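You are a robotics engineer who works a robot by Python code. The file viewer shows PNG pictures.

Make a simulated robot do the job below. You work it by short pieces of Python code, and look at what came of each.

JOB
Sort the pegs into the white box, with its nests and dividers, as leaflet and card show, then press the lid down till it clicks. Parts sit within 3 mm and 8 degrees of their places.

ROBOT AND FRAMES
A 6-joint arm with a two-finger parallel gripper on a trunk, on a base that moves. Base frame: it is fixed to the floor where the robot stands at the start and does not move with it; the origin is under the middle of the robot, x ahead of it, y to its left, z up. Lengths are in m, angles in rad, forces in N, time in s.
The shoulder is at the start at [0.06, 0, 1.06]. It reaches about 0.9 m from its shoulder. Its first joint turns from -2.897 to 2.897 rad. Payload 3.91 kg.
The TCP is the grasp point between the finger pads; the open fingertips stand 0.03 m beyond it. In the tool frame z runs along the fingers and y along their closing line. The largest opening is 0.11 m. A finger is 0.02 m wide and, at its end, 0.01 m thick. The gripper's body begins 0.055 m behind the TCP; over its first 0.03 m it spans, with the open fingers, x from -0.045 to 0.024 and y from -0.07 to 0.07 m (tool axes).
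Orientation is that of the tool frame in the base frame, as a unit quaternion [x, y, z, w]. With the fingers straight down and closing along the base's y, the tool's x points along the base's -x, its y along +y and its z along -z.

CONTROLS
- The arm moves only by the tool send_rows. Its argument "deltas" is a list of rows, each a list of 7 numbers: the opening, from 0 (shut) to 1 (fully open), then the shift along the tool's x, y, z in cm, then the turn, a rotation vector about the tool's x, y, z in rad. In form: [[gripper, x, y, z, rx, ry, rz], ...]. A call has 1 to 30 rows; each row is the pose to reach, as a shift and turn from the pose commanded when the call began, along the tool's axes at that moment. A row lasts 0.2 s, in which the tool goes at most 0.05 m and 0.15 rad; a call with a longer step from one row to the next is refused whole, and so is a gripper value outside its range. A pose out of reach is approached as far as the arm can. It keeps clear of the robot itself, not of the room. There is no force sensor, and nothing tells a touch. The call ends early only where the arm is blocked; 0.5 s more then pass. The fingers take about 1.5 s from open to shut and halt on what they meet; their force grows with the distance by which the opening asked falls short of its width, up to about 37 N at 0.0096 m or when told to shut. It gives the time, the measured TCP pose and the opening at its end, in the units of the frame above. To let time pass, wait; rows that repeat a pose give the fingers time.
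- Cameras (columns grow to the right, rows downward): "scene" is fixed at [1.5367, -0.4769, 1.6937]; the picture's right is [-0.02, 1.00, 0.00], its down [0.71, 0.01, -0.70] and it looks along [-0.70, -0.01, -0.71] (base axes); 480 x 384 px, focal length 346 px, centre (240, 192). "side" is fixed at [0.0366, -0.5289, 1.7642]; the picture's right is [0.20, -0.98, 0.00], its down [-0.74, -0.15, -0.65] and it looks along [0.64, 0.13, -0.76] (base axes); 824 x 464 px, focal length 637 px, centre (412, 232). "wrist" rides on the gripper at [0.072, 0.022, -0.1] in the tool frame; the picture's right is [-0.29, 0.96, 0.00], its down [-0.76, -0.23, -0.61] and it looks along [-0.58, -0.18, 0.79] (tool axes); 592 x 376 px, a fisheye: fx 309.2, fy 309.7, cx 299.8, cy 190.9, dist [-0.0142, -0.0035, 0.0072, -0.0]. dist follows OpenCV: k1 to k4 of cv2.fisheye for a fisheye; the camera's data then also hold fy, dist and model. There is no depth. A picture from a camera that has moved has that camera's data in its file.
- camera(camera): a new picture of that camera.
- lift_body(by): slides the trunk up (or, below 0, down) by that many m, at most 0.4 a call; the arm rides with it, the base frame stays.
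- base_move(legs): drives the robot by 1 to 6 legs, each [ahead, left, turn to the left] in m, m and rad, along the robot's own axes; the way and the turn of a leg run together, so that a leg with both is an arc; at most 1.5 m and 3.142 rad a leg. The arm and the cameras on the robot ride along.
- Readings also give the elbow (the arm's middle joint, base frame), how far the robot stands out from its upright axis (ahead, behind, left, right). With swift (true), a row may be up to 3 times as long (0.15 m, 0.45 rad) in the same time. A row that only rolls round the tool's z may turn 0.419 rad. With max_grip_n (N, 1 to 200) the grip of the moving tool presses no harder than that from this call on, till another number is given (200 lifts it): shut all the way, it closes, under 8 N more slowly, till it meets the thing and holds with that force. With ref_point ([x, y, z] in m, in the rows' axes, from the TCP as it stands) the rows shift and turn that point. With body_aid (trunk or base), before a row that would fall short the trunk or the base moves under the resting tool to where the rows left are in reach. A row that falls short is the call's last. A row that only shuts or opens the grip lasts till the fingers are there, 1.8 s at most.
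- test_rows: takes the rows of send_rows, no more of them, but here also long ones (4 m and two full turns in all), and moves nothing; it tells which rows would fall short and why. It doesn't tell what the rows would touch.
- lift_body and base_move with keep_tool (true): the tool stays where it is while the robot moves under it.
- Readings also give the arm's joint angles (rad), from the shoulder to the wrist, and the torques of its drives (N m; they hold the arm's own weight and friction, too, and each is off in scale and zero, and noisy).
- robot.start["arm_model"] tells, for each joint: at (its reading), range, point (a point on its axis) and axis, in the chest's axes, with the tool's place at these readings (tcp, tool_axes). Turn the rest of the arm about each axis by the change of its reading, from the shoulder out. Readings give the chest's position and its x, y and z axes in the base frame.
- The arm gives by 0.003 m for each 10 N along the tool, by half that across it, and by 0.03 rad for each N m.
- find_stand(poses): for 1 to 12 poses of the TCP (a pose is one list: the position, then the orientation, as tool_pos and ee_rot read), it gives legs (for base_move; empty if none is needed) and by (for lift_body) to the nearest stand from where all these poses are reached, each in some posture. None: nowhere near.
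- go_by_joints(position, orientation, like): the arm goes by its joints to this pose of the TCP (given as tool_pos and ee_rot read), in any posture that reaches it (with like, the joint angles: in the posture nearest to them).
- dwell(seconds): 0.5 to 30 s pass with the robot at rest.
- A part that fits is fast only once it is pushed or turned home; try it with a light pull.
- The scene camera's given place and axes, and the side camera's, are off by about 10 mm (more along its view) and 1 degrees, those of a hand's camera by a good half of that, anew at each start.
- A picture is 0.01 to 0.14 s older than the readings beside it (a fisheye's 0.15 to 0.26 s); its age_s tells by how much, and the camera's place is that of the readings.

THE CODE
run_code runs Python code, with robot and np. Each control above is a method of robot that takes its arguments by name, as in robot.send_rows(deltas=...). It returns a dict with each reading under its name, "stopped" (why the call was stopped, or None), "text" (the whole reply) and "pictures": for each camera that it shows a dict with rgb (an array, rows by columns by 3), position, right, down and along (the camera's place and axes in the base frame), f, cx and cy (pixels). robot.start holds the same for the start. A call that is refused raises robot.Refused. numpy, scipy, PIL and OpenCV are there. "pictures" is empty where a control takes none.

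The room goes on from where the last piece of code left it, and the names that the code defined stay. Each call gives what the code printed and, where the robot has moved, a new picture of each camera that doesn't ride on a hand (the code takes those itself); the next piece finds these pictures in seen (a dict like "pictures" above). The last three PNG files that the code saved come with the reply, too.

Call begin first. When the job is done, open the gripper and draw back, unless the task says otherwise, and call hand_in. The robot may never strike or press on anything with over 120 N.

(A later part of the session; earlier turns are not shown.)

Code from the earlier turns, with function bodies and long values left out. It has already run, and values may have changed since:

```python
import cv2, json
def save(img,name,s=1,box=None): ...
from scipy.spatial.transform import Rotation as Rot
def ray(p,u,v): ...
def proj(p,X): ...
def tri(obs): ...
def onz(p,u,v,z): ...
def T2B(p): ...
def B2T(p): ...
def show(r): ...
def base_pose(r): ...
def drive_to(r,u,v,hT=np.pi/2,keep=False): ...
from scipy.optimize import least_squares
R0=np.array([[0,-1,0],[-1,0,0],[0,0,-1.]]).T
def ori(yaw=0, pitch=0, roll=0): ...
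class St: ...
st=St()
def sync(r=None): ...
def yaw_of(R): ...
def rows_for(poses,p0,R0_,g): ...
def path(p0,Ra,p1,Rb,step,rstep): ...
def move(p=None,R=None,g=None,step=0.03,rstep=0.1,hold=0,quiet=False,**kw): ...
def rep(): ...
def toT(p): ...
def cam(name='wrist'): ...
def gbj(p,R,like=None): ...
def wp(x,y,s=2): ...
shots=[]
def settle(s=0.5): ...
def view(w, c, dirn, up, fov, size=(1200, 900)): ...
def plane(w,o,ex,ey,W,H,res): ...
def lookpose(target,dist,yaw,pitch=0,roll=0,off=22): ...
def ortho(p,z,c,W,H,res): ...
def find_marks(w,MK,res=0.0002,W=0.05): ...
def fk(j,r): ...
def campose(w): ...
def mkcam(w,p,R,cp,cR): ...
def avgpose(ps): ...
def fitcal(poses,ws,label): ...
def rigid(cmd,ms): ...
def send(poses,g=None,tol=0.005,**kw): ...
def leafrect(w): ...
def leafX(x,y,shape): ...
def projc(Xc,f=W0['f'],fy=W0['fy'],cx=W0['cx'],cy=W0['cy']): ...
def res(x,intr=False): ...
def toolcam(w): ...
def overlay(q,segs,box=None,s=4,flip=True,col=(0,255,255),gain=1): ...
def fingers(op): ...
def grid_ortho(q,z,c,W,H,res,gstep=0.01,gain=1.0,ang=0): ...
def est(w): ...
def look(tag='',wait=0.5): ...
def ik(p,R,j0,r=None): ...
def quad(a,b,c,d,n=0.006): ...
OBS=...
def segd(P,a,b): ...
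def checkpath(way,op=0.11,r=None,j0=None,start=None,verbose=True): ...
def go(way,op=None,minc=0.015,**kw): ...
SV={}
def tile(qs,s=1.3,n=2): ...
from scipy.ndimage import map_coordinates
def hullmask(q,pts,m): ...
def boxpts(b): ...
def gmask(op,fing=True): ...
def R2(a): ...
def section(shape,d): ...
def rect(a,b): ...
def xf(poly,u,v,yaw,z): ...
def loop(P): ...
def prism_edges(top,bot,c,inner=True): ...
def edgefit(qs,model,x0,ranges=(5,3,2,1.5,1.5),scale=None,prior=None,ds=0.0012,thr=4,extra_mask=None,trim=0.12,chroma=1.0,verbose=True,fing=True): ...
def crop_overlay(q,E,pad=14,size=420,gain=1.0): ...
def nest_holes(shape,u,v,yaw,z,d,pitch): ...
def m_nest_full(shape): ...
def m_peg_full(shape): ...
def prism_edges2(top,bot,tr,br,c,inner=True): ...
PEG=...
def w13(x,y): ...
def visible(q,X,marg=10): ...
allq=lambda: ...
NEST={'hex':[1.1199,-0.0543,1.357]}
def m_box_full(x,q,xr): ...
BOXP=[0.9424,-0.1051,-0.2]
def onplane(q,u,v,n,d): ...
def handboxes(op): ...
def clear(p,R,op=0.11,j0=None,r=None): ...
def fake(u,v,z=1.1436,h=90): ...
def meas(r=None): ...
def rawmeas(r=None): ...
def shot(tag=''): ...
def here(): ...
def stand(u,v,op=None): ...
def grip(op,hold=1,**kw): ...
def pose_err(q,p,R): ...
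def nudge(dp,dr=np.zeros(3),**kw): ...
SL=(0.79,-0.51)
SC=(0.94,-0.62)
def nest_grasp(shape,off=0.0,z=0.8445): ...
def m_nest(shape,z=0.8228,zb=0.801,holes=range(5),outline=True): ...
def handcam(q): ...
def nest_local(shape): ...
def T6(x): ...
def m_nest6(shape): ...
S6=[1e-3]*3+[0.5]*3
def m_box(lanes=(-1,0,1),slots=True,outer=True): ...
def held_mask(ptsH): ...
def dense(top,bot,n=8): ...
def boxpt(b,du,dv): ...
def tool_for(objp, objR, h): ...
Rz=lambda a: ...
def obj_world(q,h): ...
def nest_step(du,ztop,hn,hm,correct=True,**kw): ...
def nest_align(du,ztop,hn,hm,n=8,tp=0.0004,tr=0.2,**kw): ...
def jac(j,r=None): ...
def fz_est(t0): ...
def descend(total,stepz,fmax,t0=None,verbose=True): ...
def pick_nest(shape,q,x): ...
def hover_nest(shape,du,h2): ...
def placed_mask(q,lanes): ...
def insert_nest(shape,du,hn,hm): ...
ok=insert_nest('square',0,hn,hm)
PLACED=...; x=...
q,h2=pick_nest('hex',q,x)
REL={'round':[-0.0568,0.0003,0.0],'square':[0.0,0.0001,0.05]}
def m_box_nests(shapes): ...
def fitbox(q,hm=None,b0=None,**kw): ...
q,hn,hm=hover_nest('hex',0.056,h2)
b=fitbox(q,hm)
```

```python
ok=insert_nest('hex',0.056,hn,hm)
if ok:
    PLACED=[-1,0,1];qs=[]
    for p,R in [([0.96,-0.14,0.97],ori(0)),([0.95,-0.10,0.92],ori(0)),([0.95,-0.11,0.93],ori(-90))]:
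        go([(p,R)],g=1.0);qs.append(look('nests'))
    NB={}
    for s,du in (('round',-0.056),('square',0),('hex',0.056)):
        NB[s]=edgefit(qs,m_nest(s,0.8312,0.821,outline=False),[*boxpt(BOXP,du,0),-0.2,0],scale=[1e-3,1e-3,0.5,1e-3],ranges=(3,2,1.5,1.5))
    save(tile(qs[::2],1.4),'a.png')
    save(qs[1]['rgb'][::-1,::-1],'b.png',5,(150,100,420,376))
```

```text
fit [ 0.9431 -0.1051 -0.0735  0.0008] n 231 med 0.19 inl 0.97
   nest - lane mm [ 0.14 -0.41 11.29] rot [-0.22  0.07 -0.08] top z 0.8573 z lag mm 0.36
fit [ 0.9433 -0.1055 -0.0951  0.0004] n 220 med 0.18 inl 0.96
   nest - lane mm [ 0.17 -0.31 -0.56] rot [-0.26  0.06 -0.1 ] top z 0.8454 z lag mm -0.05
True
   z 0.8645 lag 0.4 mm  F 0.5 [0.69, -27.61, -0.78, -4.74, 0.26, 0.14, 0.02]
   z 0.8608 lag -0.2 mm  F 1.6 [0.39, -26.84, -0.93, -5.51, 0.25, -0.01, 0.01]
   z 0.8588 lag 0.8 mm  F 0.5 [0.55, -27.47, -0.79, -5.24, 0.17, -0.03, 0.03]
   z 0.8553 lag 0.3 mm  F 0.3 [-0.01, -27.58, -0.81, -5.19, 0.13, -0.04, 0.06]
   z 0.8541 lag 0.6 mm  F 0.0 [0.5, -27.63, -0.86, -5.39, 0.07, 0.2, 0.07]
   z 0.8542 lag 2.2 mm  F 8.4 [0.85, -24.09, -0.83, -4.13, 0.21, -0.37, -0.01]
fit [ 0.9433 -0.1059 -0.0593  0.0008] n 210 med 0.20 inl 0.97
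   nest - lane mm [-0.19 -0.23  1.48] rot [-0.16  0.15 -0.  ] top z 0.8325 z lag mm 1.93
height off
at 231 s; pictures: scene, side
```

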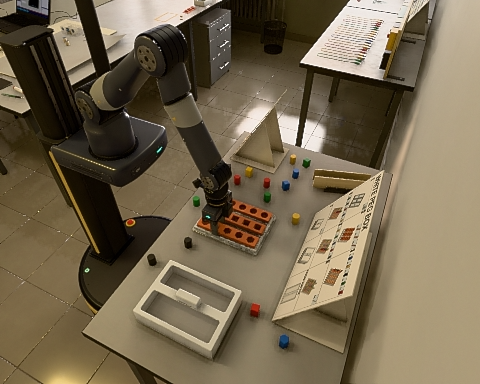

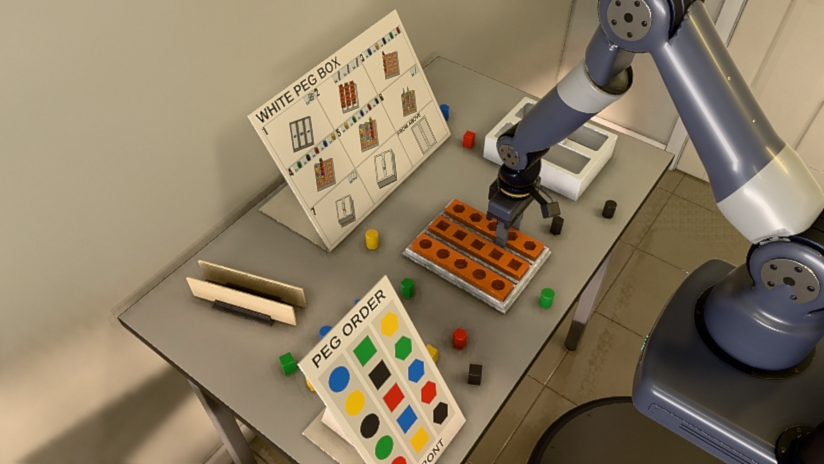

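```python
move(st.p+[0,0,0.0012],quiet=True)
grip(0.045);nudge([0,0,0.03],step=0.008)
PLACED=[-1,0,1];qs=[]
for p,R in [([0.96,-0.14,0.97],ori(0)),([0.95,-0.10,0.92],ori(0)),([0.95,-0.11,0.93],ori(-90))]:
    go([(p,R)],g=1.0);qs.append(look('nests'))
NB={}
for s,du in (('round',-0.056),('square',0),('hex',0.056)):
    NB[s]=edgefit(qs,m_nest(s,0.8312,0.821,outline=False),[*boxpt(BOXP,du,0),-0.2,0],scale=[1e-3,1e-3,0.5,1e-3],ranges=(3,2,1.5,1.5))
save(tile(qs[::2],1.4),'a.png')
save(qs[1]['rgb'][::-1,::-1],'b.png',5,(150,100,420,376))
```

```text
clearance 0.243 ('card', 'body') min|j5| 0.60 min j3 1.66 ik err 0.0000 end j [ 0.04  0.71  0.    1.68  0.    0.75 -0.04]
t 234.6 p [ 0.9606 -0.141   0.9697] err mm [ 0.6 -1.  -0.3] rot err deg [ 0.03 -0.13 -0.12] yaw -0.1 open 0.1099
clearance 0.224 ('card', 'fingers') min|j5| 0.72 min j3 1.53 ik err 0.0000 end j [ 0.02  0.89  0.    1.53  0.    0.72 -0.02]
t 236.2 p [ 0.9507 -0.0996  0.9203] err mm [0.7 0.4 0.3] rot err deg [ 0.04 -0.11 -0.09] yaw -0.1 open 0.1099
clearance 0.170 ('card', 'cam') min|j5| 0.72 min j3 1.54 ik err 0.0000 end j [0.02 0.85 0.   1.57 0.   0.72 1.55]
t 240.2 p [ 0.9514 -0.1099  0.9302] err mm [1.4 0.1 0.2] rot err deg [-0.12 -0.19 -0.09] yaw -90.1 open 0.1099
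fit [ 0.8868 -0.1046 -0.1442 -0.0001] n 503 med 0.32 inl 0.79
fit [ 0.9438 -0.1049 -0.2366  0.0004] n 1008 med 0.35 inl 0.79
fit [ 0.9993 -0.1053 -0.2209  0.0004] n 821 med 0.32 inl 0.82
at 241 s; pictures: scene, side, a.png, b.png
```

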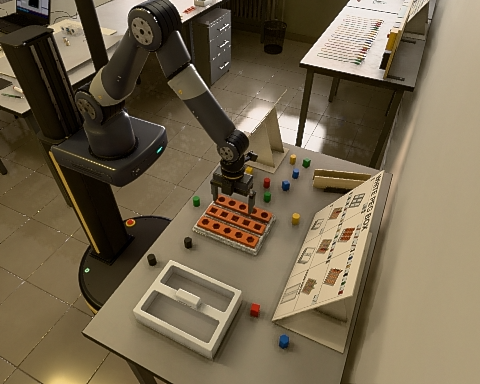

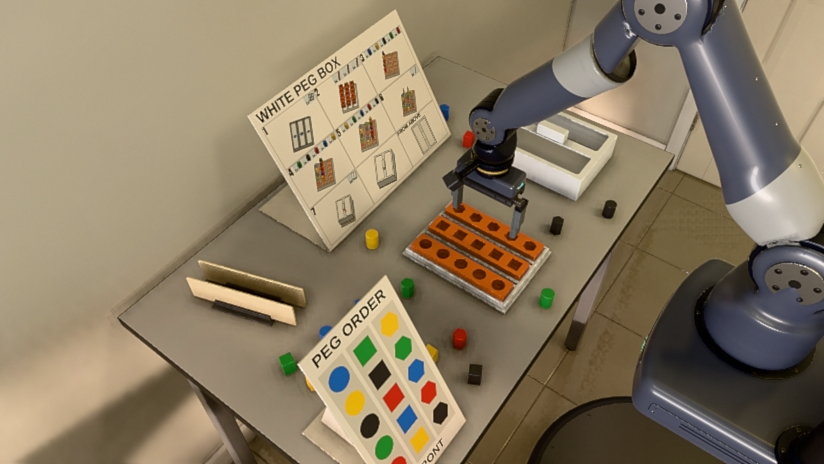

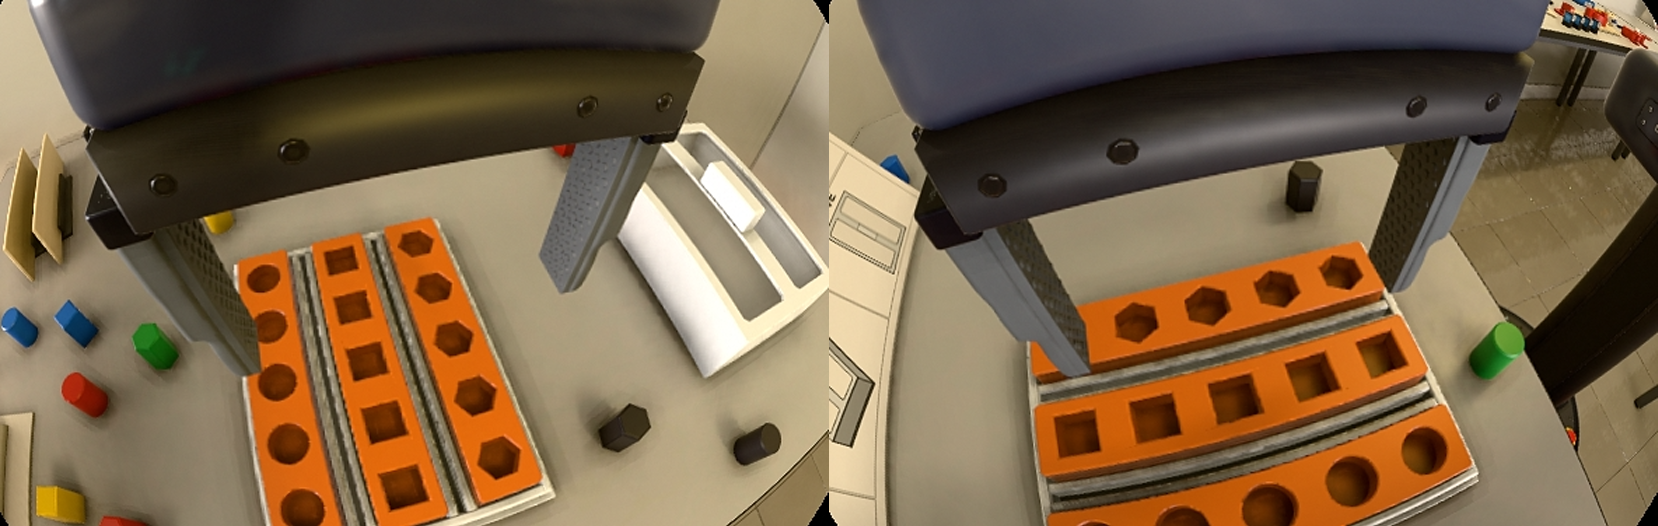

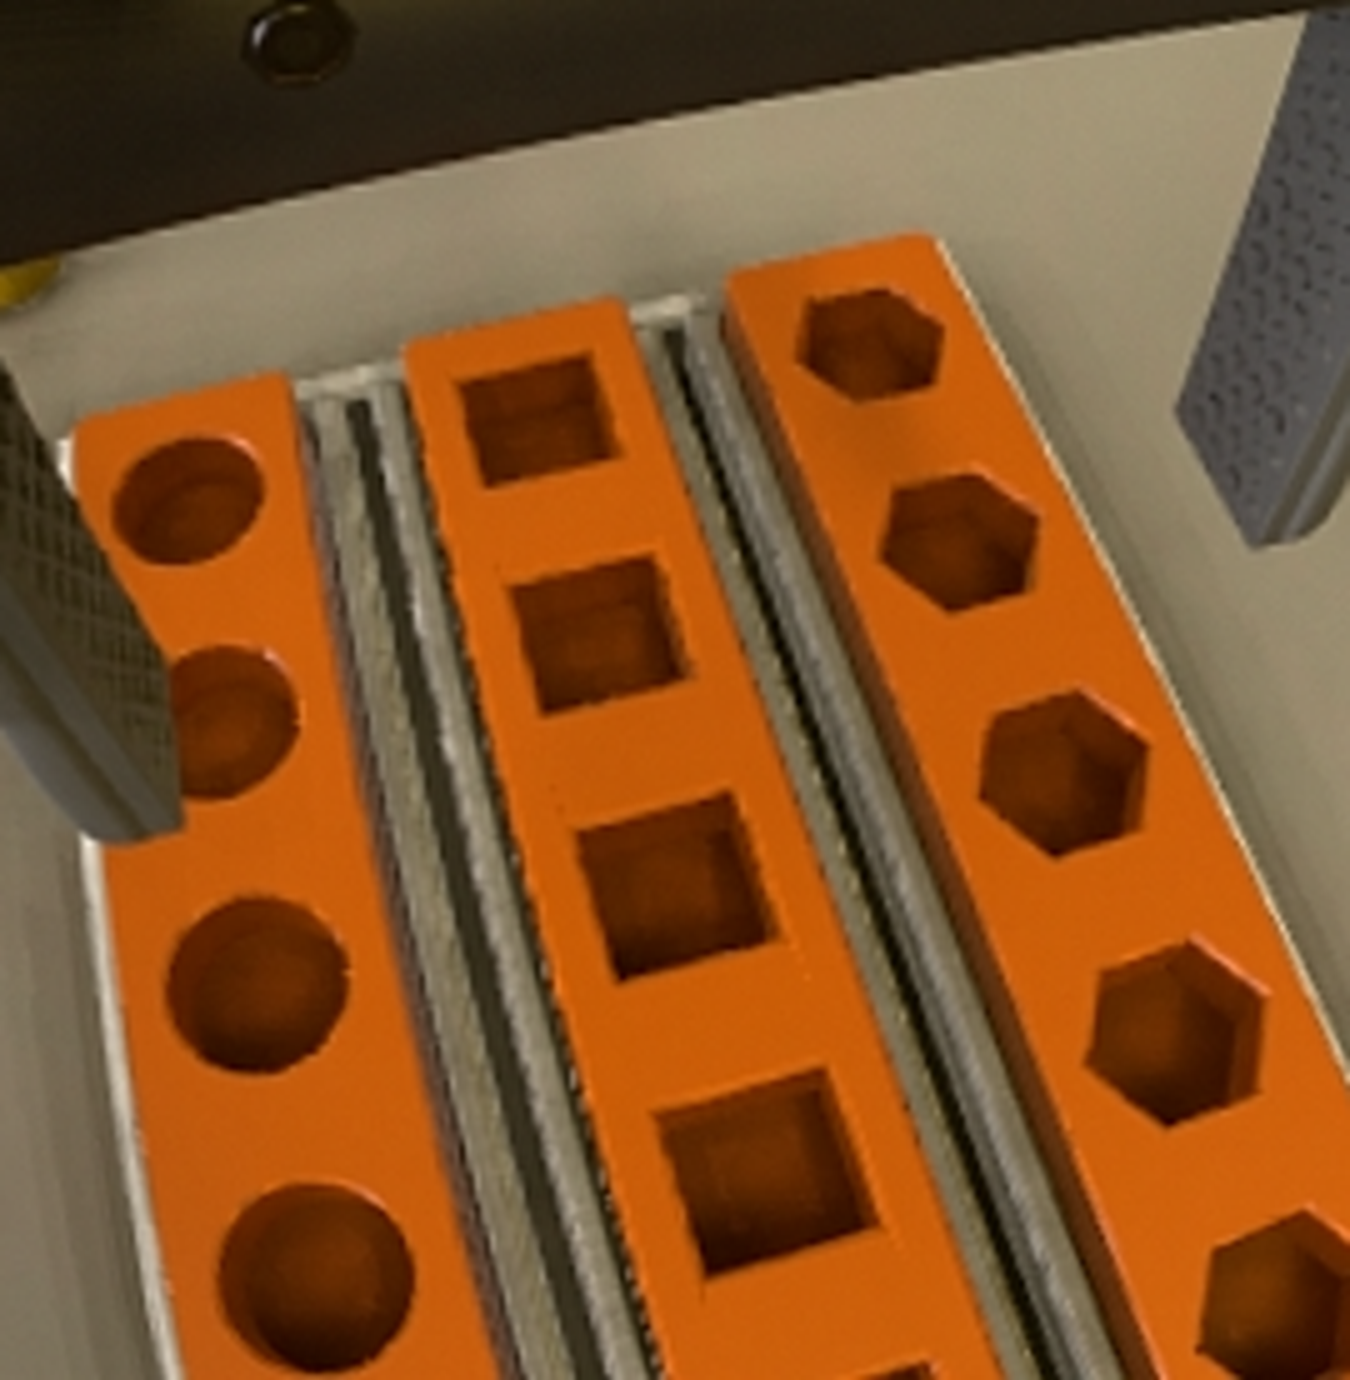

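```python
ORDER=[('round',c) for c in ('blue','yellow','black','green','red')]+[('square',c) for c in ('green','black','red','blue','yellow')]+[('hex',c) for c in ('yellow','green','blue','red','black')]
DIM={'round':0.0235,'square':0.0208,'hex':0.0217}
DONE=[]
def pegpts(k):
    s=section(k[0],DIM[k[0]]);u,v,y=PEG[k];return np.vstack([dense(xf(s,u,v,y,z),xf(s,u,v,y,z-0.008),3) for z in (0.834,0.818)])
def boxcloud(u,v,yaw,W,L,z0,z1):
    t=xf(rect(W,L),u,v,yaw,z1);b=xf(rect(W,L),u,v,yaw,z0)
    return np.vstack([quad(*t,0.008)]+[quad(t[i],t[(i+1)%4],b[(i+1)%4],b[i],0.008) for i in range(4)])
OBS['lid']=np.vstack([boxcloud(1.271,-0.08,0,0.176,0.23,0.80,0.862),boxcloud(1.271,-0.08,0,0.022,0.07,0.86,0.892)])
OBS['divA']=boxcloud(0.589,0.159,18,0.004,0.205,0.808,0.866);OBS['divB']=boxcloud(0.629,0.171,18,0.004,0.205,0.808,0.866)
OBS['base']=boxcloud(0.568,-0.179,0,0.174,0.2,0.80,0.805)
def setobs(skip=None):
    for k in ORDER:
        n='%s %s'%k;OBS.pop(n,None)
        if k not in DONE and k!=skip: OBS[n]=pegpts(k)
def handboxes(op):
    return {'tips':[(-0.01,0.01),(-op/2-0.011,op/2+0.011),(0,0.03)],'fingers':[(-0.01,0.01),(-op/2-0.016,op/2+0.016),(-0.075,0.0)],'body':[(-0.025,0.025),(-0.057,0.057),(-0.125,-0.055)],'motor':[(-0.046,0.0),(-0.04,0.04),(-0.125,-0.06)],'cam':[(0.03,0.11),(0.0,0.05),(-0.16,-0.088)]}
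ZG=0.852;OPG=0.038
def plan_options(k,stands):
    setobs(k);u,v,y=PEG[k];out=[]
    ys={'round':np.arange(-90,121,15),'square':y+90*np.arange(-2,3),'hex':y+60*np.arange(-3,4)}[k[0]]
    for S_ in stands:
        r=fake(*S_,1.1445)
        for yw in ys:
            if abs(yw)>140: continue
            cs=[clear(np.array([u,v,z]),ori(yw),OPG,[0,0.8,0,1.5,0,0.8,-np.radians(yw)],r) for z in (ZG,0.90,0.96)]
            c=min([x[0] for x in cs]);j=cs[0][1]
            if max(x[2] for x in cs)>1e-4 or j[5]<0.25 or min(x[1][3] for x in cs)<0.5 or abs(j[6])>2.8: continue
            out.append((round(float(c[0]),3),c[1:],S_,round(float(yw),1),np.round(j[[3,5]],2).tolist()))
    return out
SR=(1.10,-0.55);SF=(0.94,-0.69)
for k in ORDER:
    o=plan_options(k,[SC,SL,SR,SF]);print(k)
    for S_ in (SC,SL,SR,SF):
        oo=[x for x in o if x[2]==S_]
        if oo: print('    ',max(oo,key=lambda x:min(x[0],0.04)-abs(x[3])*5e-5))
    DONE.append(k)
DONE=[]
```

```text
('round', 'blue')
     (0.014, ('card', 'cam'), (0.94, -0.62), -15.0, [0.65, 1.09])
     (0.034, ('divA', 'fingers'), (0.79, -0.51), 60.0, [1.46, 0.62])
('round', 'yellow')
     (0.044, ('leaflet', 'tips'), (0.94, -0.62), 0.0, [0.64, 1.1])
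     (0.044, ('leaflet', 'tips'), (0.79, -0.51), 0.0, [1.25, 0.75])
     (0.044, ('leaflet', 'tips'), (1.1, -0.55), 0.0, [0.79, 1.02])
('round', 'black')
     (0.054, ('lid', 'motor'), (0.94, -0.62), 0.0, [1.78, 0.41])
     (0.054, ('lid', 'motor'), (0.79, -0.51), 0.0, [1.59, 0.53])
     (0.054, ('lid', 'motor'), (0.94, -0.69), 0.0, [1.58, 0.54])
('round', 'green')
     (0.126, ('hex black', 'body'), (0.94, -0.69), 0.0, [1.85, 0.35])
('round', 'red')
     (0.025, ('square blue', 'tips'), (0.94, -0.62), 105.0, [1.25, 0.75])
     (0.025, ('square blue', 'tips'), (0.79, -0.51), 105.0, [1.81, 0.38])
     (0.025, ('square blue', 'tips'), (1.1, -0.55), 105.0, [1.12, 0.83])
     (0.025, ('square blue', 'tips'), (0.94, -0.69), 105.0, [0.95, 0.93])
('square', 'green')
     (0.026, ('hex yellow', 'tips'), (0.79, -0.51), -23.1, [1.26, 0.74])
('square', 'black')
     (0.01, ('card', 'motor'), (0.94, -0.62), 28.7, [1.78, 0.4])
     (0.01, ('card', 'motor'), (1.1, -0.55), 28.7, [1.54, 0.57])
     (0.01, ('card', 'motor'), (0.94, -0.69), 28.7, [1.57, 0.55])
('square', 'red')
     (0.032, ('lid', 'fingers'), (1.1, -0.55), 8.3, [1.01, 0.89])
('square', 'blue')
     (0.053, ('card', 'forearm'), (0.94, -0.62), 44.5, [0.93, 0.94])
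     (0.057, ('card', 'body'), (0.79, -0.51), 44.5, [1.57, 0.54])
     (0.057, ('card', 'body'), (1.1, -0.55), 44.5, [0.8, 1.01])
('square', 'yellow')
     (-0.003, ('card', 'wrist'), (0.94, -0.62), -1.2, [1.51, 0.59])
     (-0.003, ('card', 'wrist'), (1.1, -0.55), -1.2, [1.3, 0.72])
     (-0.003, ('card', 'wrist'), (0.94, -0.69), -1.2, [1.26, 0.74])
('hex', 'yellow')
     (-0.009, ('card', 'forearm'), (0.94, -0.62), -20.4, [0.59, 1.13])
     (0.019, ('base', 'tips'), (0.79, -0.51), -80.4, [1.47, 0.62])
('hex', 'green')
     (0.091, ('card', 'body'), (0.94, -0.62), 18.9, [1.23, 0.76])
     (0.091, ('card', 'body'), (0.79, -0.51), 18.9, [1.73, 0.43])
     (0.091, ('card', 'body'), (1.1, -0.55), 18.9, [1.21, 0.78])
     (0.091, ('card', 'body'), (0.94, -0.69), 18.9, [0.91, 0.95])
('hex', 'blue')
('hex', 'red')
     (0.039, ('card', 'body'), (0.94, -0.62), 26.1, [1.68, 0.47])
     (0.039, ('card', 'body'), (1.1, -0.55), 26.1, [1.53, 0.58])
     (0.039, ('card', 'body'), (0.94, -0.69), 26.1, [1.44, 0.63])
('hex', 'black')
     (0.058, ('lid', 'body'), (0.94, -0.62), -12.0, [1.76, 0.41])
     (0.058, ('lid', 'body'), (0.79, -0.51), -12.0, [1.77, 0.41])
     (0.058, ('lid', 'body'), (0.94, -0.69), -12.0, [1.53, 0.57])
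at 241 s; pictures: none, as the robot has not moved
```

```python
PH=0.0338
def peg_local(shape):
    s=section(shape,DIM[shape]);return xf(s,0,0,0,-0.0008),xf(s,0,0,0,-PH+0.0009)
def m_peg6(shape):
    top,bot=peg_local(shape)
    def m(x,q,xr):
        f=T6(x);g=T6(xr);return prism_edges2(f(top),f(bot),g(top),g(bot),q['position'])
    return m
def m_pegw(shape):
    top,bot=peg_local(shape)
    def P(x):
        R=Rz(x[2]);t=np.array([x[0],x[1],0.834+x[3]]);return top@R.T+t,bot@R.T+t
    return lambda x,q,xr: prism_edges2(*P(x),*P(xr),q['position'])
def fitpeg(q,k,wide=False):
    x=edgefit([q],m_pegw(k[0]),list(PEG[k])+[0],scale=[1e-3,1e-3,2,1e-3],ranges=(9,6,4,2.5,1.5,1.5) if wide else (4,2.5,1.5,1.5),prior=[0.02,0.02,0.05 if k[0]=='round' else 30,0.0002],ds=0.001)
    assert edgefit.q[0]>25 and edgefit.q[2]>0.55,'bad peg fit'
    return x
HOME=np.array([0.93,-0.12,0.97])
def to_hand(q,objp,objR):
    RH=q['eR']@R0.T;return np.r_[RH.T@(objp-q['ep']),np.degrees(Rot.from_matrix(RH.T@objR).as_rotvec())]
def grasp_pose(x,yaw,pitch,depth=0.012):
    R=ori(yaw,pitch);tip=np.array([x[0],x[1],0.834+x[3]*0.5-depth+0.01*abs(np.sin(np.radians(pitch)))])
    tip+=R[:,2]/-R[2,2]*0*0
    # keep the pad's patch centred on the peg
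    tip[:2]+=R[:2,2]/-R[2,2]*0.004
    return tip-0.03*R[:,2]-0.0005*R[:,1],R
def pick(k,yaw,pitch=0,via=(),minc=0.012,force=20):
    setobs(k);sym={'round':None,'square':90,'hex':60}[k[0]]
    def gyaw(x): return yaw if sym is None else x[2]+sym*round((yaw-x[2])/sym)
    x=np.array(list(PEG[k])+[0]);p,R=grasp_pose(x,gyaw(x),pitch)
    if abs(st.r['opening']-OPG)>0.002: grip(OPG)
    way=list(via)+[(np.array([p[0],p[1],0.96]),R),(p+[0,0,0.035],R)]
    assert checkpath(way+[(p,R)],OPG)[0]>=minc
    for a,b in way: move(a,b,quiet=True)
    q=look();x=fitpeg(q,k,True);im1=crop_overlay(q,m_pegw(k[0])(x,q,x),30)
    assert np.hypot(*(x[:2]-PEG[k][:2]))<0.006
    PEG[k]=list(x[:3]);p,R=grasp_pose(x,gyaw(x),pitch)
    dp,dr=pose_err(q,p+[0,0,0.016],R);nudge(dp,dr,step=0.01)
    q=look();x=fitpeg(q,k);PEG[k]=list(x[:3]);p,R=grasp_pose(x,gyaw(x),pitch)
    dp,dr=pose_err(q,p,R);assert np.abs(dp[:2]).max()<0.003;nudge(dp*[0.6,0.6,1],dr*0.6,step=0.008)
    q=look();x=fitpeg(q,k);h0=to_hand(q,np.array([x[0],x[1],0.834+x[3]*0.5]),Rz(gyaw(x)))
    print('before closing, peg in hand',np.round(h0,4));assert abs(h0[0])<0.0025
    op=grip(0.0,max_grip_n=force);print('opening',op)
    assert abs(op-DIM[k[0]])<0.002
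    nudge([0,0,0.02],step=0.007)
    h0[0]=-0.0005;h0[4]=0;h0[5]=0
    q=look();h=fithand(q,k,h0)
    return h,np.hstack([im1,crop_overlay(handcam(q),m_peg6(k[0])(h,handcam(q),h),30)])
def fithand(q,k,h0):
    return edgefit([handcam(q)],m_peg6(k[0]),h0,scale=S6,ranges=(3,2,1.5,1.5),prior=[0.0002,0.002,0.0001,0.3,0.05,0.05 if k[0]=='round' else 0.3],ds=0.0008)
k=ORDER[0];setobs()
go([([0.95,-0.14,0.98],ori(0))],g=OPG/0.11)
stand(*SL)
h,im=pick(k,60,via=[([0.78,-0.04,0.97],ori(60))])
save(im,'a.png');save(shots[-1]['rgb'][::-1,::-1],'b.png',2)
```

```text
clearance 0.107 ('round green', 'tips') min|j5| 0.72 min j3 1.59 ik err 0.0000 end j [ 0.02  0.69  0.    1.68  0.    0.78 -0.02]
t 244.4 p [ 0.9516 -0.1398  0.98  ] err mm [1.6 0.2 0. ] rot err deg [ 0.26 -0.1  -0.  ] yaw -0.0 open 0.0383
base T [ 0.7876 -0.5092  1.1438] heading T 90.07763852506801 stopped None
clearance 0.033 ('divA', 'fingers') min|j5| 0.62 min j3 1.46 ik err 0.0000 end j [-0.33  1.06  0.    1.46  0.    0.62 -0.71]
fit [ 0.6301 -0.0023  0.0005  0.0014] n 161 med 0.25 inl 0.94
fit [ 0.6297 -0.0021 -0.0007  0.0001] n 161 med 0.23 inl 0.88
fit [ 0.6297 -0.0017 -0.0018  0.    ] n 163 med 0.20 inl 0.90
before closing, peg in hand [ 0.0011  0.0005 -0.018  -0.2876 -0.0881 -0.3845]
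opening 0.0227
fit [-0.0001  0.0012 -0.0179 -0.2665 -0.      0.0002] n 83 med 0.16 inl 0.99
at 258 s; pictures: scene, side, a.png, b.png
```

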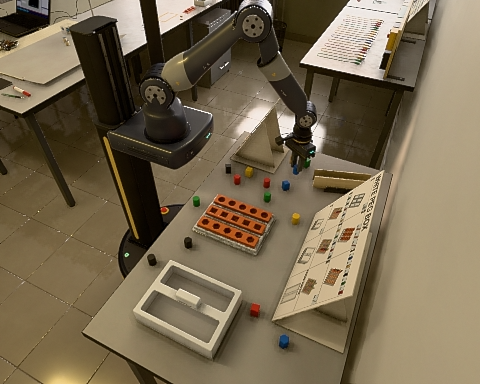

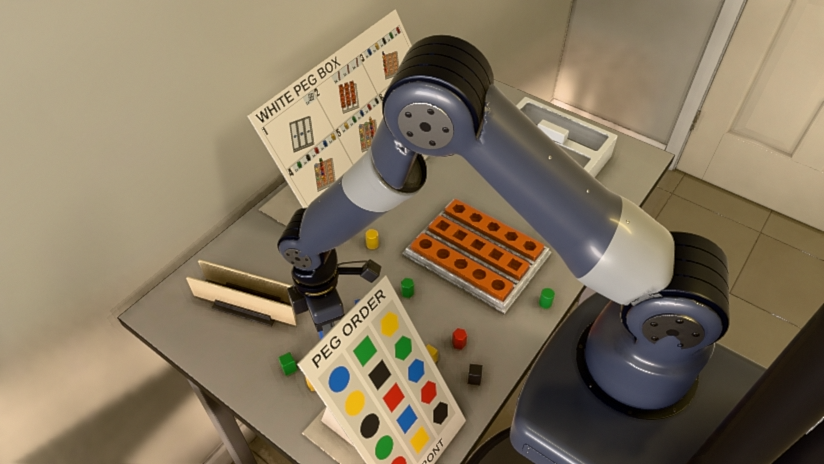

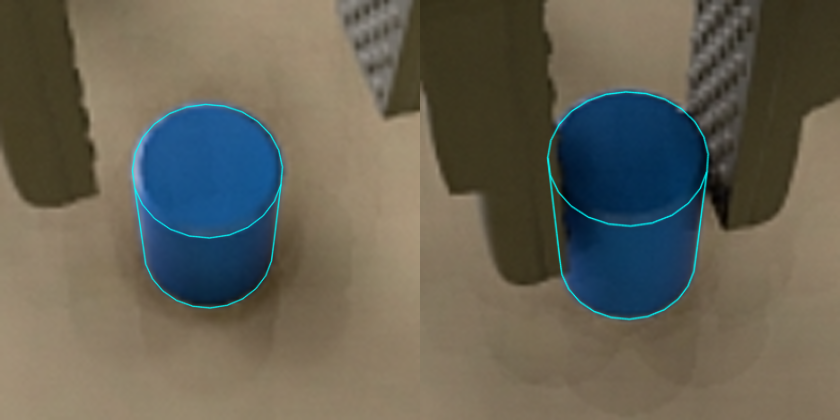

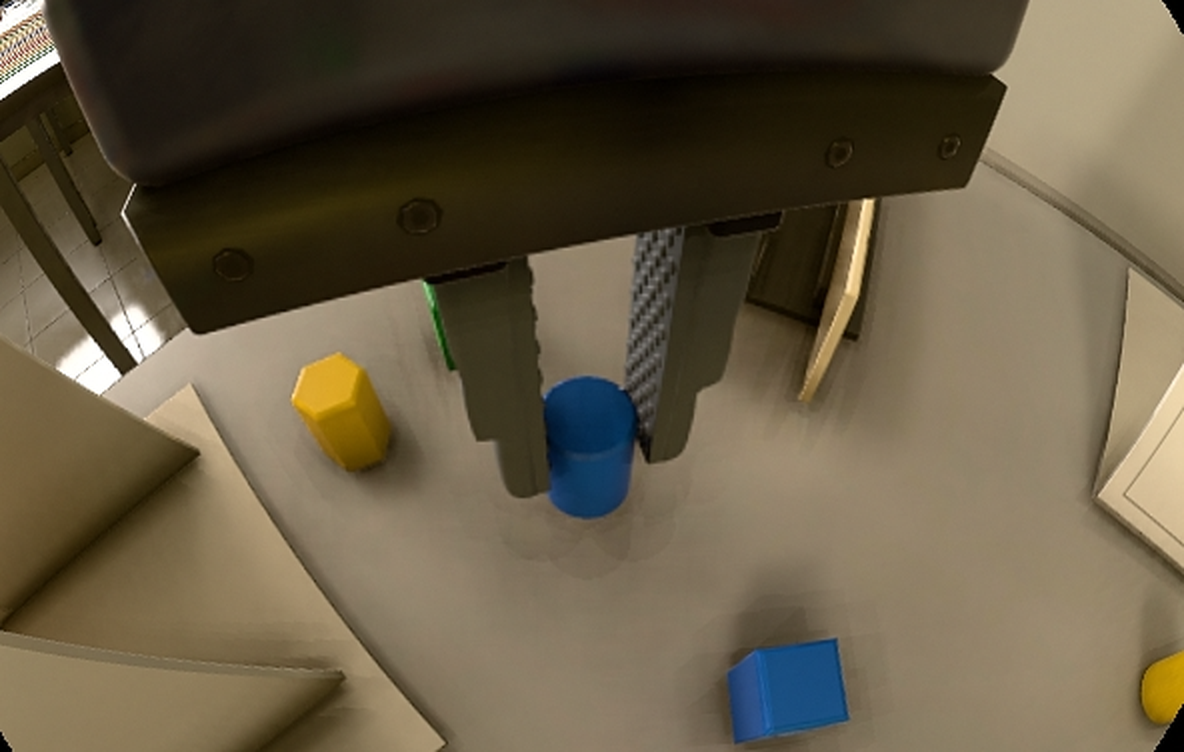

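```python
ZN=0.8315
def hole_xy(k,nb=None):
    i=[c for s,c in ORDER if s==k[0]].index(k[1]);nb=NB[k[0]] if nb is None else nb
    return boxpt(nb,0,(2-i)*0.04)
def empty(shape): return [i for i,kk in enumerate([x for x in ORDER if x[0]==shape]) if kk not in DONE]
PEGTOP=0.848
def scene_mask(q,h=None,k=None):
    m=np.zeros((376,592),np.uint8)
    for kk in DONE:
        s=section('round',0.027 if kk[0]!='square' else 0.031)[::3];hullmask(q,np.vstack([xf(s,*hole_xy(kk),0,PEGTOP+0.001),xf(s,*hole_xy(kk),0,ZN)]),m)
    if h is not None:
        top,bot=peg_local(k[0]);hullmask(handcam(q),T6(h)(np.vstack([top,bot])),m)
    return cv2.dilate(m,np.ones((3,3),np.uint8))
def m_all(target):
    # x: shift u,v, turn, height of all three nests; then a shift of the other nests against the target's
    def m(x,q,xr):
        E=[];c0=np.array(NB[target][:2])
        for s in ('round','square','hex'):
            c=c0+R2(np.radians(x[2]))@(np.array(NB[s][:2])-c0)+x[:2]+(0 if s==target else x[4:6]);yw=NB[s][2]+x[2];z=ZN+x[3]
            if empty(s): E.append(m_nest(s,z,0.821,holes=empty(s),outline=False)([*c,yw],q,xr))
            if s==target:
                top=xf(rect(0.0372,0.2025),*c,yw,z-0.0005);tr=xf(rect(0.0372,0.2025),*NB[s][:3],ZN)
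                for i in range(4):
                    mid=(tr[i]+tr[(i+1)%4])/2;n=mid-tr.mean(0)
                    if n@(q['position']-mid)<0: E.append(np.array([[top[i],top[(i+1)%4]]]))
        return np.concatenate(E)
    return m
def fithole(q,k,h,wide=False):
    m=scene_mask(q,h,k)
    x=edgefit([q],m_all(k[0]),np.zeros(6),scale=[1e-3,1e-3,0.5,1e-3,1e-3,1e-3],ranges=(4,2.5,1.5,1.5) if wide else (3,2,1.5,1.5),prior=[0.002,0.002,0.2,0.0003,0.0002,0.0002],extra_mask=lambda q:m,ds=0.0015,verbose=False)
    nb=[NB[k[0]][0]+x[0],NB[k[0]][1]+x[1],NB[k[0]][2]+x[2]]
    return hole_xy(k,nb),nb[2],ZN+x[3],x
def peg_step(k,h,yaw,gap):
    q=look();c,ny,zn,x=fithole(q,k,h);fq=edgefit.q
    p,R=tool_for([*c,zn+gap+PH],Rz(ny+yaw),h);dp,dr=pose_err(q,p,R)
    op,oR=obj_world(q,h);bot=op-oR[:,2]*PH;e=bot-[*c,zn]
    print('   bottom - hole mm',np.round(e*1000,2),'rot',np.round(-np.degrees(dr),2),'nest shift',np.round(x*[1e3,1e3,1,1e3,1e3,1e3],2),'n %d med %.2f inl %.2f'%fq)
    assert fq[0]>25 and fq[2]>0.6,'bad hole fit'
    return q,e,dp,dr,x
def hover_peg(k,h,yaw):
    p,R=tool_for([*hole_xy(k),ZN+0.024+PH],Rz(NB[k[0]][2]+yaw),h)
    go([(np.array([p[0],p[1],0.95]),R),(p,R)])
    q=look();h2=fithand(q,k,h)
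    assert np.abs(h2[:3]-h[:3]).max()<0.0015,'peg slipped'
    h=(h+h2)/2
    q,e,dp,dr,x=peg_step(k,h,yaw,0.003);nudge(dp*[0.8,0.8,1],dr*0.7,step=0.008)
    for i in range(8):
        q,e,dp,dr,x=peg_step(k,h,yaw,0.003)
        if np.abs(e[:2]).max()<0.0005 and abs(e[2]-0.003)<0.001 and np.degrees(np.abs(dr)).max()<0.6: break
        nudge(np.r_[-e[:2],0.003-e[2]]*0.5,dr*0.4,step=0.005)
    else: raise RuntimeError('no alignment')
    return q,h,e,x
def lift_out(via=()):
    go([(np.array([st.p[0],st.p[1],0.96]),st.R)]+list(via))
lift_out([([0.78,-0.04,0.97],ori(60)),([0.82,-0.06,0.97],ori(0))])
stand(*SC)
q,h,e,x=hover_peg(k,h,0)
save(overlay(q,m_all(k[0])(x,q,x),None,2.5),'a.png')
```

```text
clearance 0.038 ('card', 'cam') min|j5| 0.68 min j3 1.48 ik err 0.0000 end j [ 0.09  0.65  0.    1.79  0.    0.7  -0.09]
t 263.5 p [ 0.8196 -0.0615  0.97  ] err mm [-0.4 -1.5 -0. ] rot err deg [-0.15 -0.22 -0.08] yaw -0.1 open 0.0227
base T [ 0.9383 -0.6211  1.1452] heading T 90.07763852506801 stopped None
clearance 0.076 ('hex green', 'tips') min|j5| 0.72 min j3 1.23 ik err 0.0000 end j [-0.09  1.05  0.    1.23  0.    0.86  0.1 ]
t 267.8 p [ 0.8871 -0.025   0.9084] err mm [-0.   0.9  1.2] rot err deg [ 0.1  -0.12  0.22] yaw 0.1 open 0.0227
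fit [ 0.0004  0.0039 -0.0204 -3.9192  0.0045  0.0009] n 84 med 0.23 inl 0.94
Traceback (most recent call last):
  File "code39", line 58, in <module>
    q,h,e,x=hover_peg(k,h,0)
            ~~~~~~~~~^^^^^^^
  File "code39", line 45, in hover_peg
    assert np.abs(h2[:3]-h[:3]).max()<0.0015,'peg slipped'
           ^^^^^^^^^^^^^^^^^^^^^^^^^^^^^^^^^
AssertionError: peg slipped
at 268 s; pictures: scene, side
```

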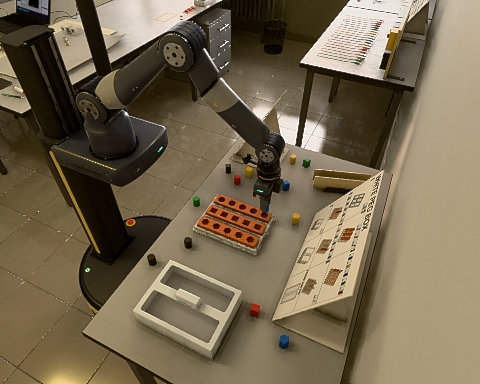

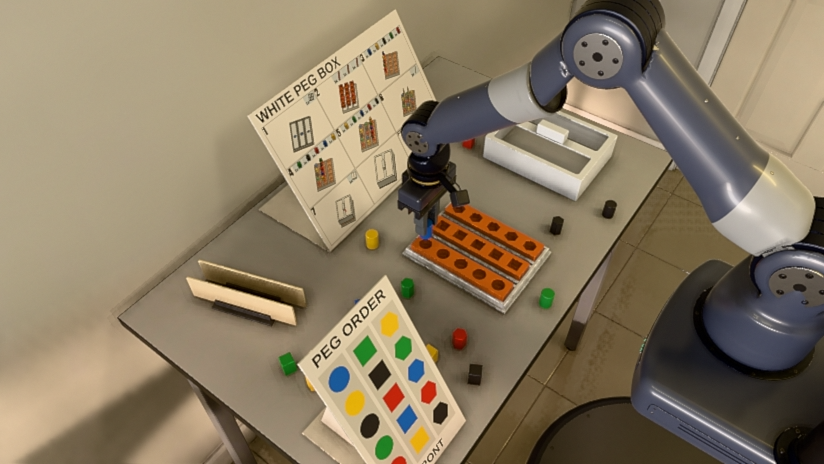

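```python
qa,qb=shots[-2]['q'],shots[-1]['q']
h2=fithand(qb,k,h)
save(np.vstack([np.hstack([crop_overlay(handcam(q_),m_peg6(k[0])(h,handcam(q_),h),24,700,1.3) for q_ in (qa,qb)]),np.hstack([crop_overlay(handcam(qb),m_peg6(k[0])(h2,handcam(qb),h2),24,700,1.3),cv2.resize(qb['rgb'][95:205,240:350][::-1,::-1],(700,700),interpolation=cv2.INTER_CUBIC)])]),'a.png')
```

```text
fit [ 0.0004  0.0039 -0.0204 -3.9192  0.0045  0.0009] n 84 med 0.23 inl 0.94
at 268 s; pictures: a.png
```

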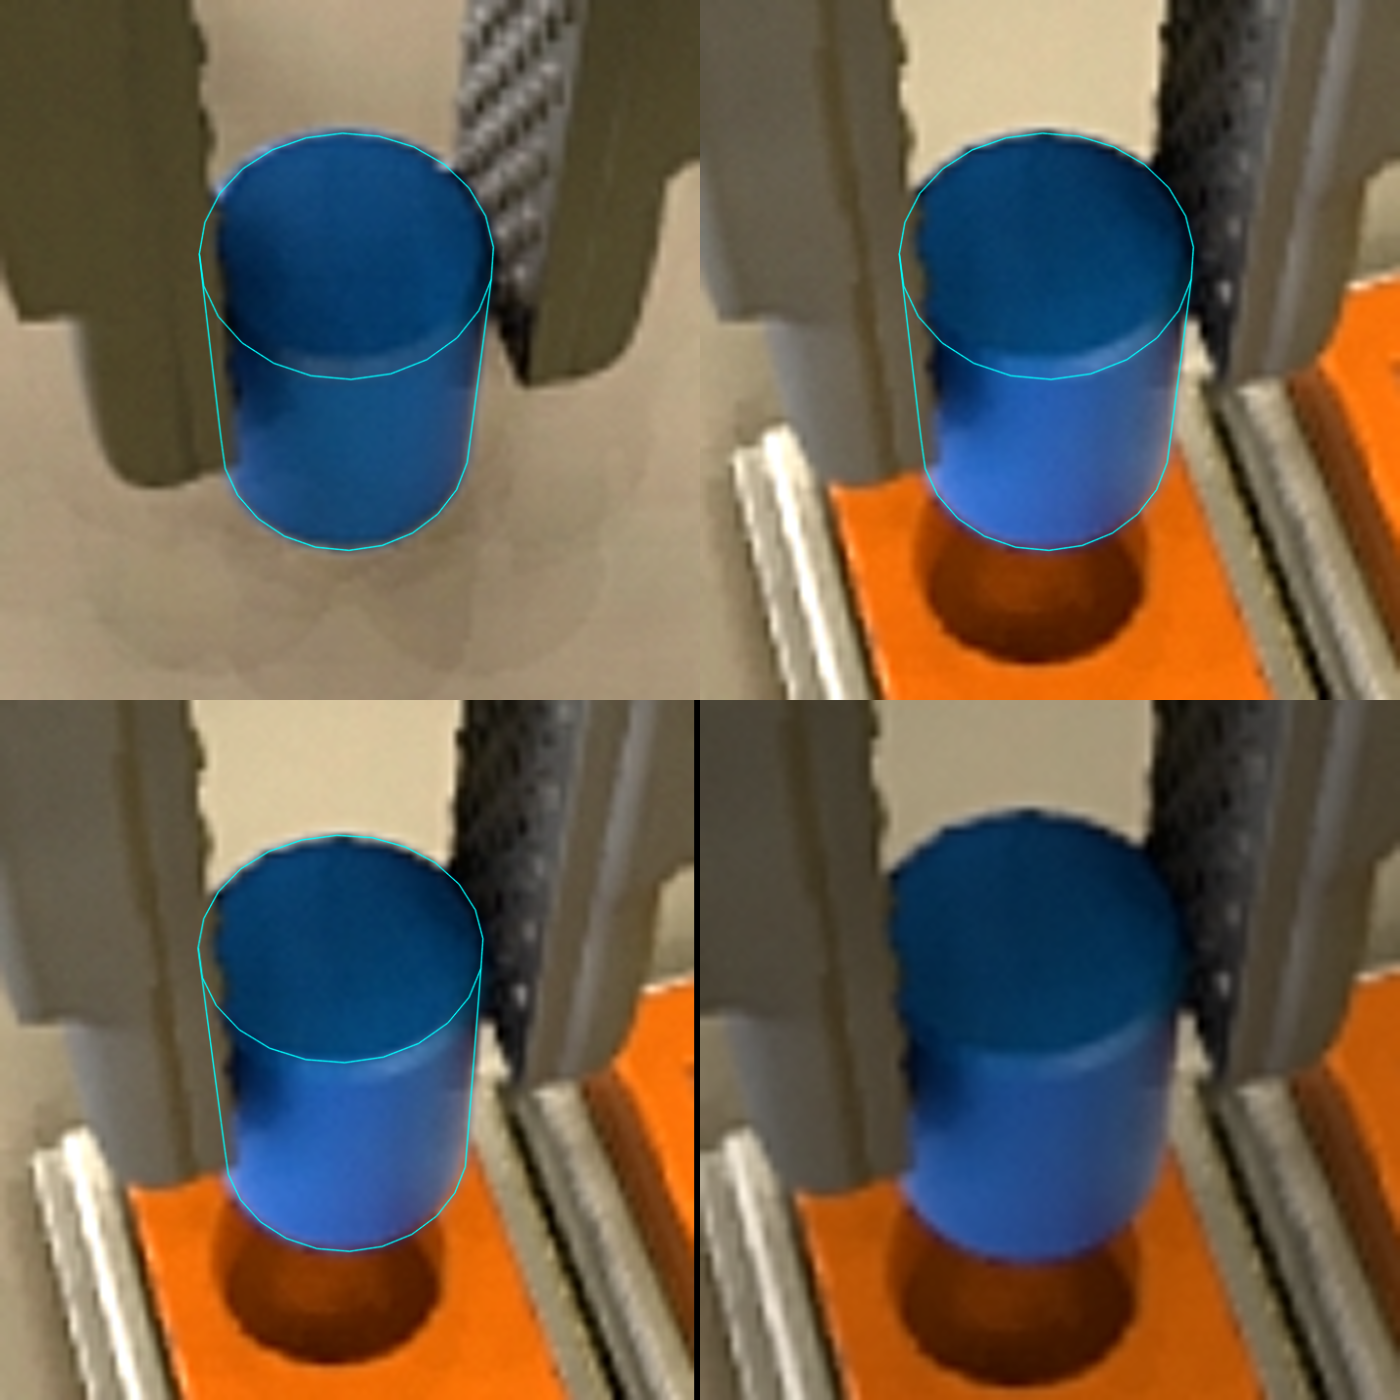

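```python
def edgefit(qs,model,x0,ranges=(5,3,2,1.5,1.5),scale=None,prior=None,ds=0.0012,thr=4,extra_mask=None,trim=0.12,chroma=1.0,verbose=True,fing=True):
    x=np.array(x0,float);scale=np.array(scale if scale is not None else np.full(len(x),1e-3))
    imgs=[];NP=100
    for q in qs:
        f=cv2.GaussianBlur(q['rgb'].astype(np.float32),(0,0),0.5);y=f.mean(2,keepdims=True)
        m=gmask(q.get('open',0.11),fing) if q.get('model') else np.zeros(f.shape[:2],np.uint8)
        if extra_mask is not None: m=m|extra_mask(q)
        imgs.append((y+(f-y)*chroma,m))
    for L in ranges:
        data=[];xr=x.copy()
        for q,(f,m) in zip(qs,imgs):
            E=np.array(model(x,q,xr));ei=[];tt=[]
            for k,(a,b) in enumerate(E):
                l=np.linalg.norm(b-a);n=max(1,min(int(l/ds),40));tr=min(trim,0.003/max(l,1e-6));t=tr+(1-2*tr)*(np.arange(n)+0.5)/n;ei+=[k]*n;tt+=list(t)
            ei=np.array(ei);tt=np.array(tt)[:,None];P=E[ei,0]*(1-tt)+E[ei,1]*tt
            uv=proj(q,P);tg=proj(q,P+(E[ei,1]-E[ei,0])*0.01)-uv;tg/=np.linalg.norm(tg,axis=1,keepdims=True)+1e-12;nr=np.stack([-tg[:,1],tg[:,0]],1)
            s=np.arange(-L-1,L+1.01,0.25);S_=uv[:,None]+s[None,:,None]*nr[:,None]
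            ok=(S_[...,0]>1).all(1)&(S_[...,0]<f.shape[1]-2).all(1)&(S_[...,1]>1).all(1)&(S_[...,1]<f.shape[0]-2).all(1)
            ok&=map_coordinates(m,[S_[...,1],S_[...,0]],order=0,mode='nearest').max(1)==0
            pr=cv2.remap(f,S_[...,0].astype(np.float32),S_[...,1].astype(np.float32),cv2.INTER_CUBIC)
            g=np.linalg.norm(pr[:,4:]-pr[:,:-4],axis=2);sg=s[2:-2]
            k=np.argmax(g*np.exp(-0.5*(sg/(1.5*L))**2),1);ar=np.arange(len(k))
            for _ in range(3):
                kk=np.clip(k,1,len(sg)-2);k=np.where(g[ar,kk+1]>g[ar,kk],kk+1,np.where(g[ar,kk-1]>g[ar,kk],kk-1,kk))
            ok&=(k>0)&(k<len(sg)-1);k=np.clip(k,1,len(sg)-2);ok&=g[ar,k]>thr
            den=g[ar,k-1]-2*g[ar,k]+g[ar,k+1];off=sg[k]+0.25*np.clip(0.5*(g[ar,k-1]-g[ar,k+1])/np.where(den<-1e-6,den,-1e9),-1,1)
            wt=np.sqrt(np.clip(g[ar,k]/30,0.1,1))
            data.append((ei[ok],tt[ok],(uv+off[:,None]*nr)[ok],nr[ok],wt[ok]))
        def rs(z):
            xx=x+z*scale;o=[]
            for q,(ei,tt,tgt,nr,wt) in zip(qs,data):
                if len(ei)==0: continue
                E=np.array(model(xx,q,xr));P=E[ei,0]*(1-tt)+E[ei,1]*tt;o.append(((proj(q,P)-tgt)*nr).sum(1)*wt)
            o.append(np.tile((xx-np.array(x0))/np.array(prior)*0.5 if prior is not None else z*1e-3,NP)/np.sqrt(NP))
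            return np.concatenate(o)
        so=least_squares(rs,np.zeros(len(x)),loss='cauchy' if L<3 else 'soft_l1',f_scale=0.4 if L<3 else 0.8,max_nfev=25);x=x+so.x*scale
    e=so.fun[:-len(x)*NP];edgefit.q=(len(e),float(np.median(np.abs(e))) if len(e) else 9,float(np.mean(np.abs(e)<0.7)) if len(e) else 0)
    if verbose: print('fit',np.round(x,4),'n %d med %.2f inl %.2f'%edgefit.q)
    return x
def m_peg6(shape):
    top,bot=peg_local(shape)
    def m(x,q,xr):
        f=T6(x);g=T6(xr);return prism_edges2(f(top),f(bot),g(top),g(bot),q['position'],False)
    return m
def m_pegw(shape):
    top,bot=peg_local(shape)
    def P(x):
        R=Rz(x[2]);t=np.array([x[0],x[1],0.834+x[3]]);return top@R.T+t,bot@R.T+t
    return lambda x,q,xr: prism_edges2(*P(x),*P(xr),q['position'],False)
def fithand(q,k,h0):
    return edgefit([handcam(q)],m_peg6(k[0]),h0,scale=S6,ranges=(3,2,1.5,1.5),prior=[0.0001,0.002,0.00005,0.15,0.03,0.03 if k[0]=='round' else 0.1],ds=0.0008)
h=np.array([-0.0004,0.0008,-0.018,-0.2,0,0])
ha=fithand(qa,k,h);hb=fithand(qb,k,h)
h=(ha+hb)/2
q,h,e,x=hover_peg(k,h,0)
save(overlay(q,m_all(k[0])(x,q,x),None,2.5),'a.png')
```

```text
fit [-0.0002  0.0012 -0.018  -0.27   -0.0056  0.0003] n 68 med 0.20 inl 0.99
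fit [-0.0002  0.0013 -0.018  -0.2703 -0.0051  0.0002] n 69 med 0.24 inl 0.99
clearance 0.076 ('hex green', 'tips') min|j5| 0.86 min j3 1.23 ik err 0.0000 end j [-0.09  1.05  0.    1.23  0.    0.86  0.1 ]
t 269.9 p [ 0.887  -0.0255  0.9079] err mm [-0.2  0.4  0.6] rot err deg [ 0.09 -0.13  0.18] yaw 0.0 open 0.0227
fit [-0.0002  0.0013 -0.018  -0.3289 -0.0059  0.0003] n 67 med 0.23 inl 1.00
   bottom - hole mm [ 1.29  0.79 23.89] rot [ 0.05 -0.13  0.18] nest shift [-1.2   0.22  0.04  0.8   0.03 -0.02] n 456 med 0.15 inl 0.96
   bottom - hole mm [-0.05 -0.04  2.89] rot [-0.06 -0.13  0.17] nest shift [-1.25 -0.59  0.06  0.51  0.02 -0.04] n 446 med 0.18 inl 0.92
at 272 s; pictures: scene, side, a.png
```

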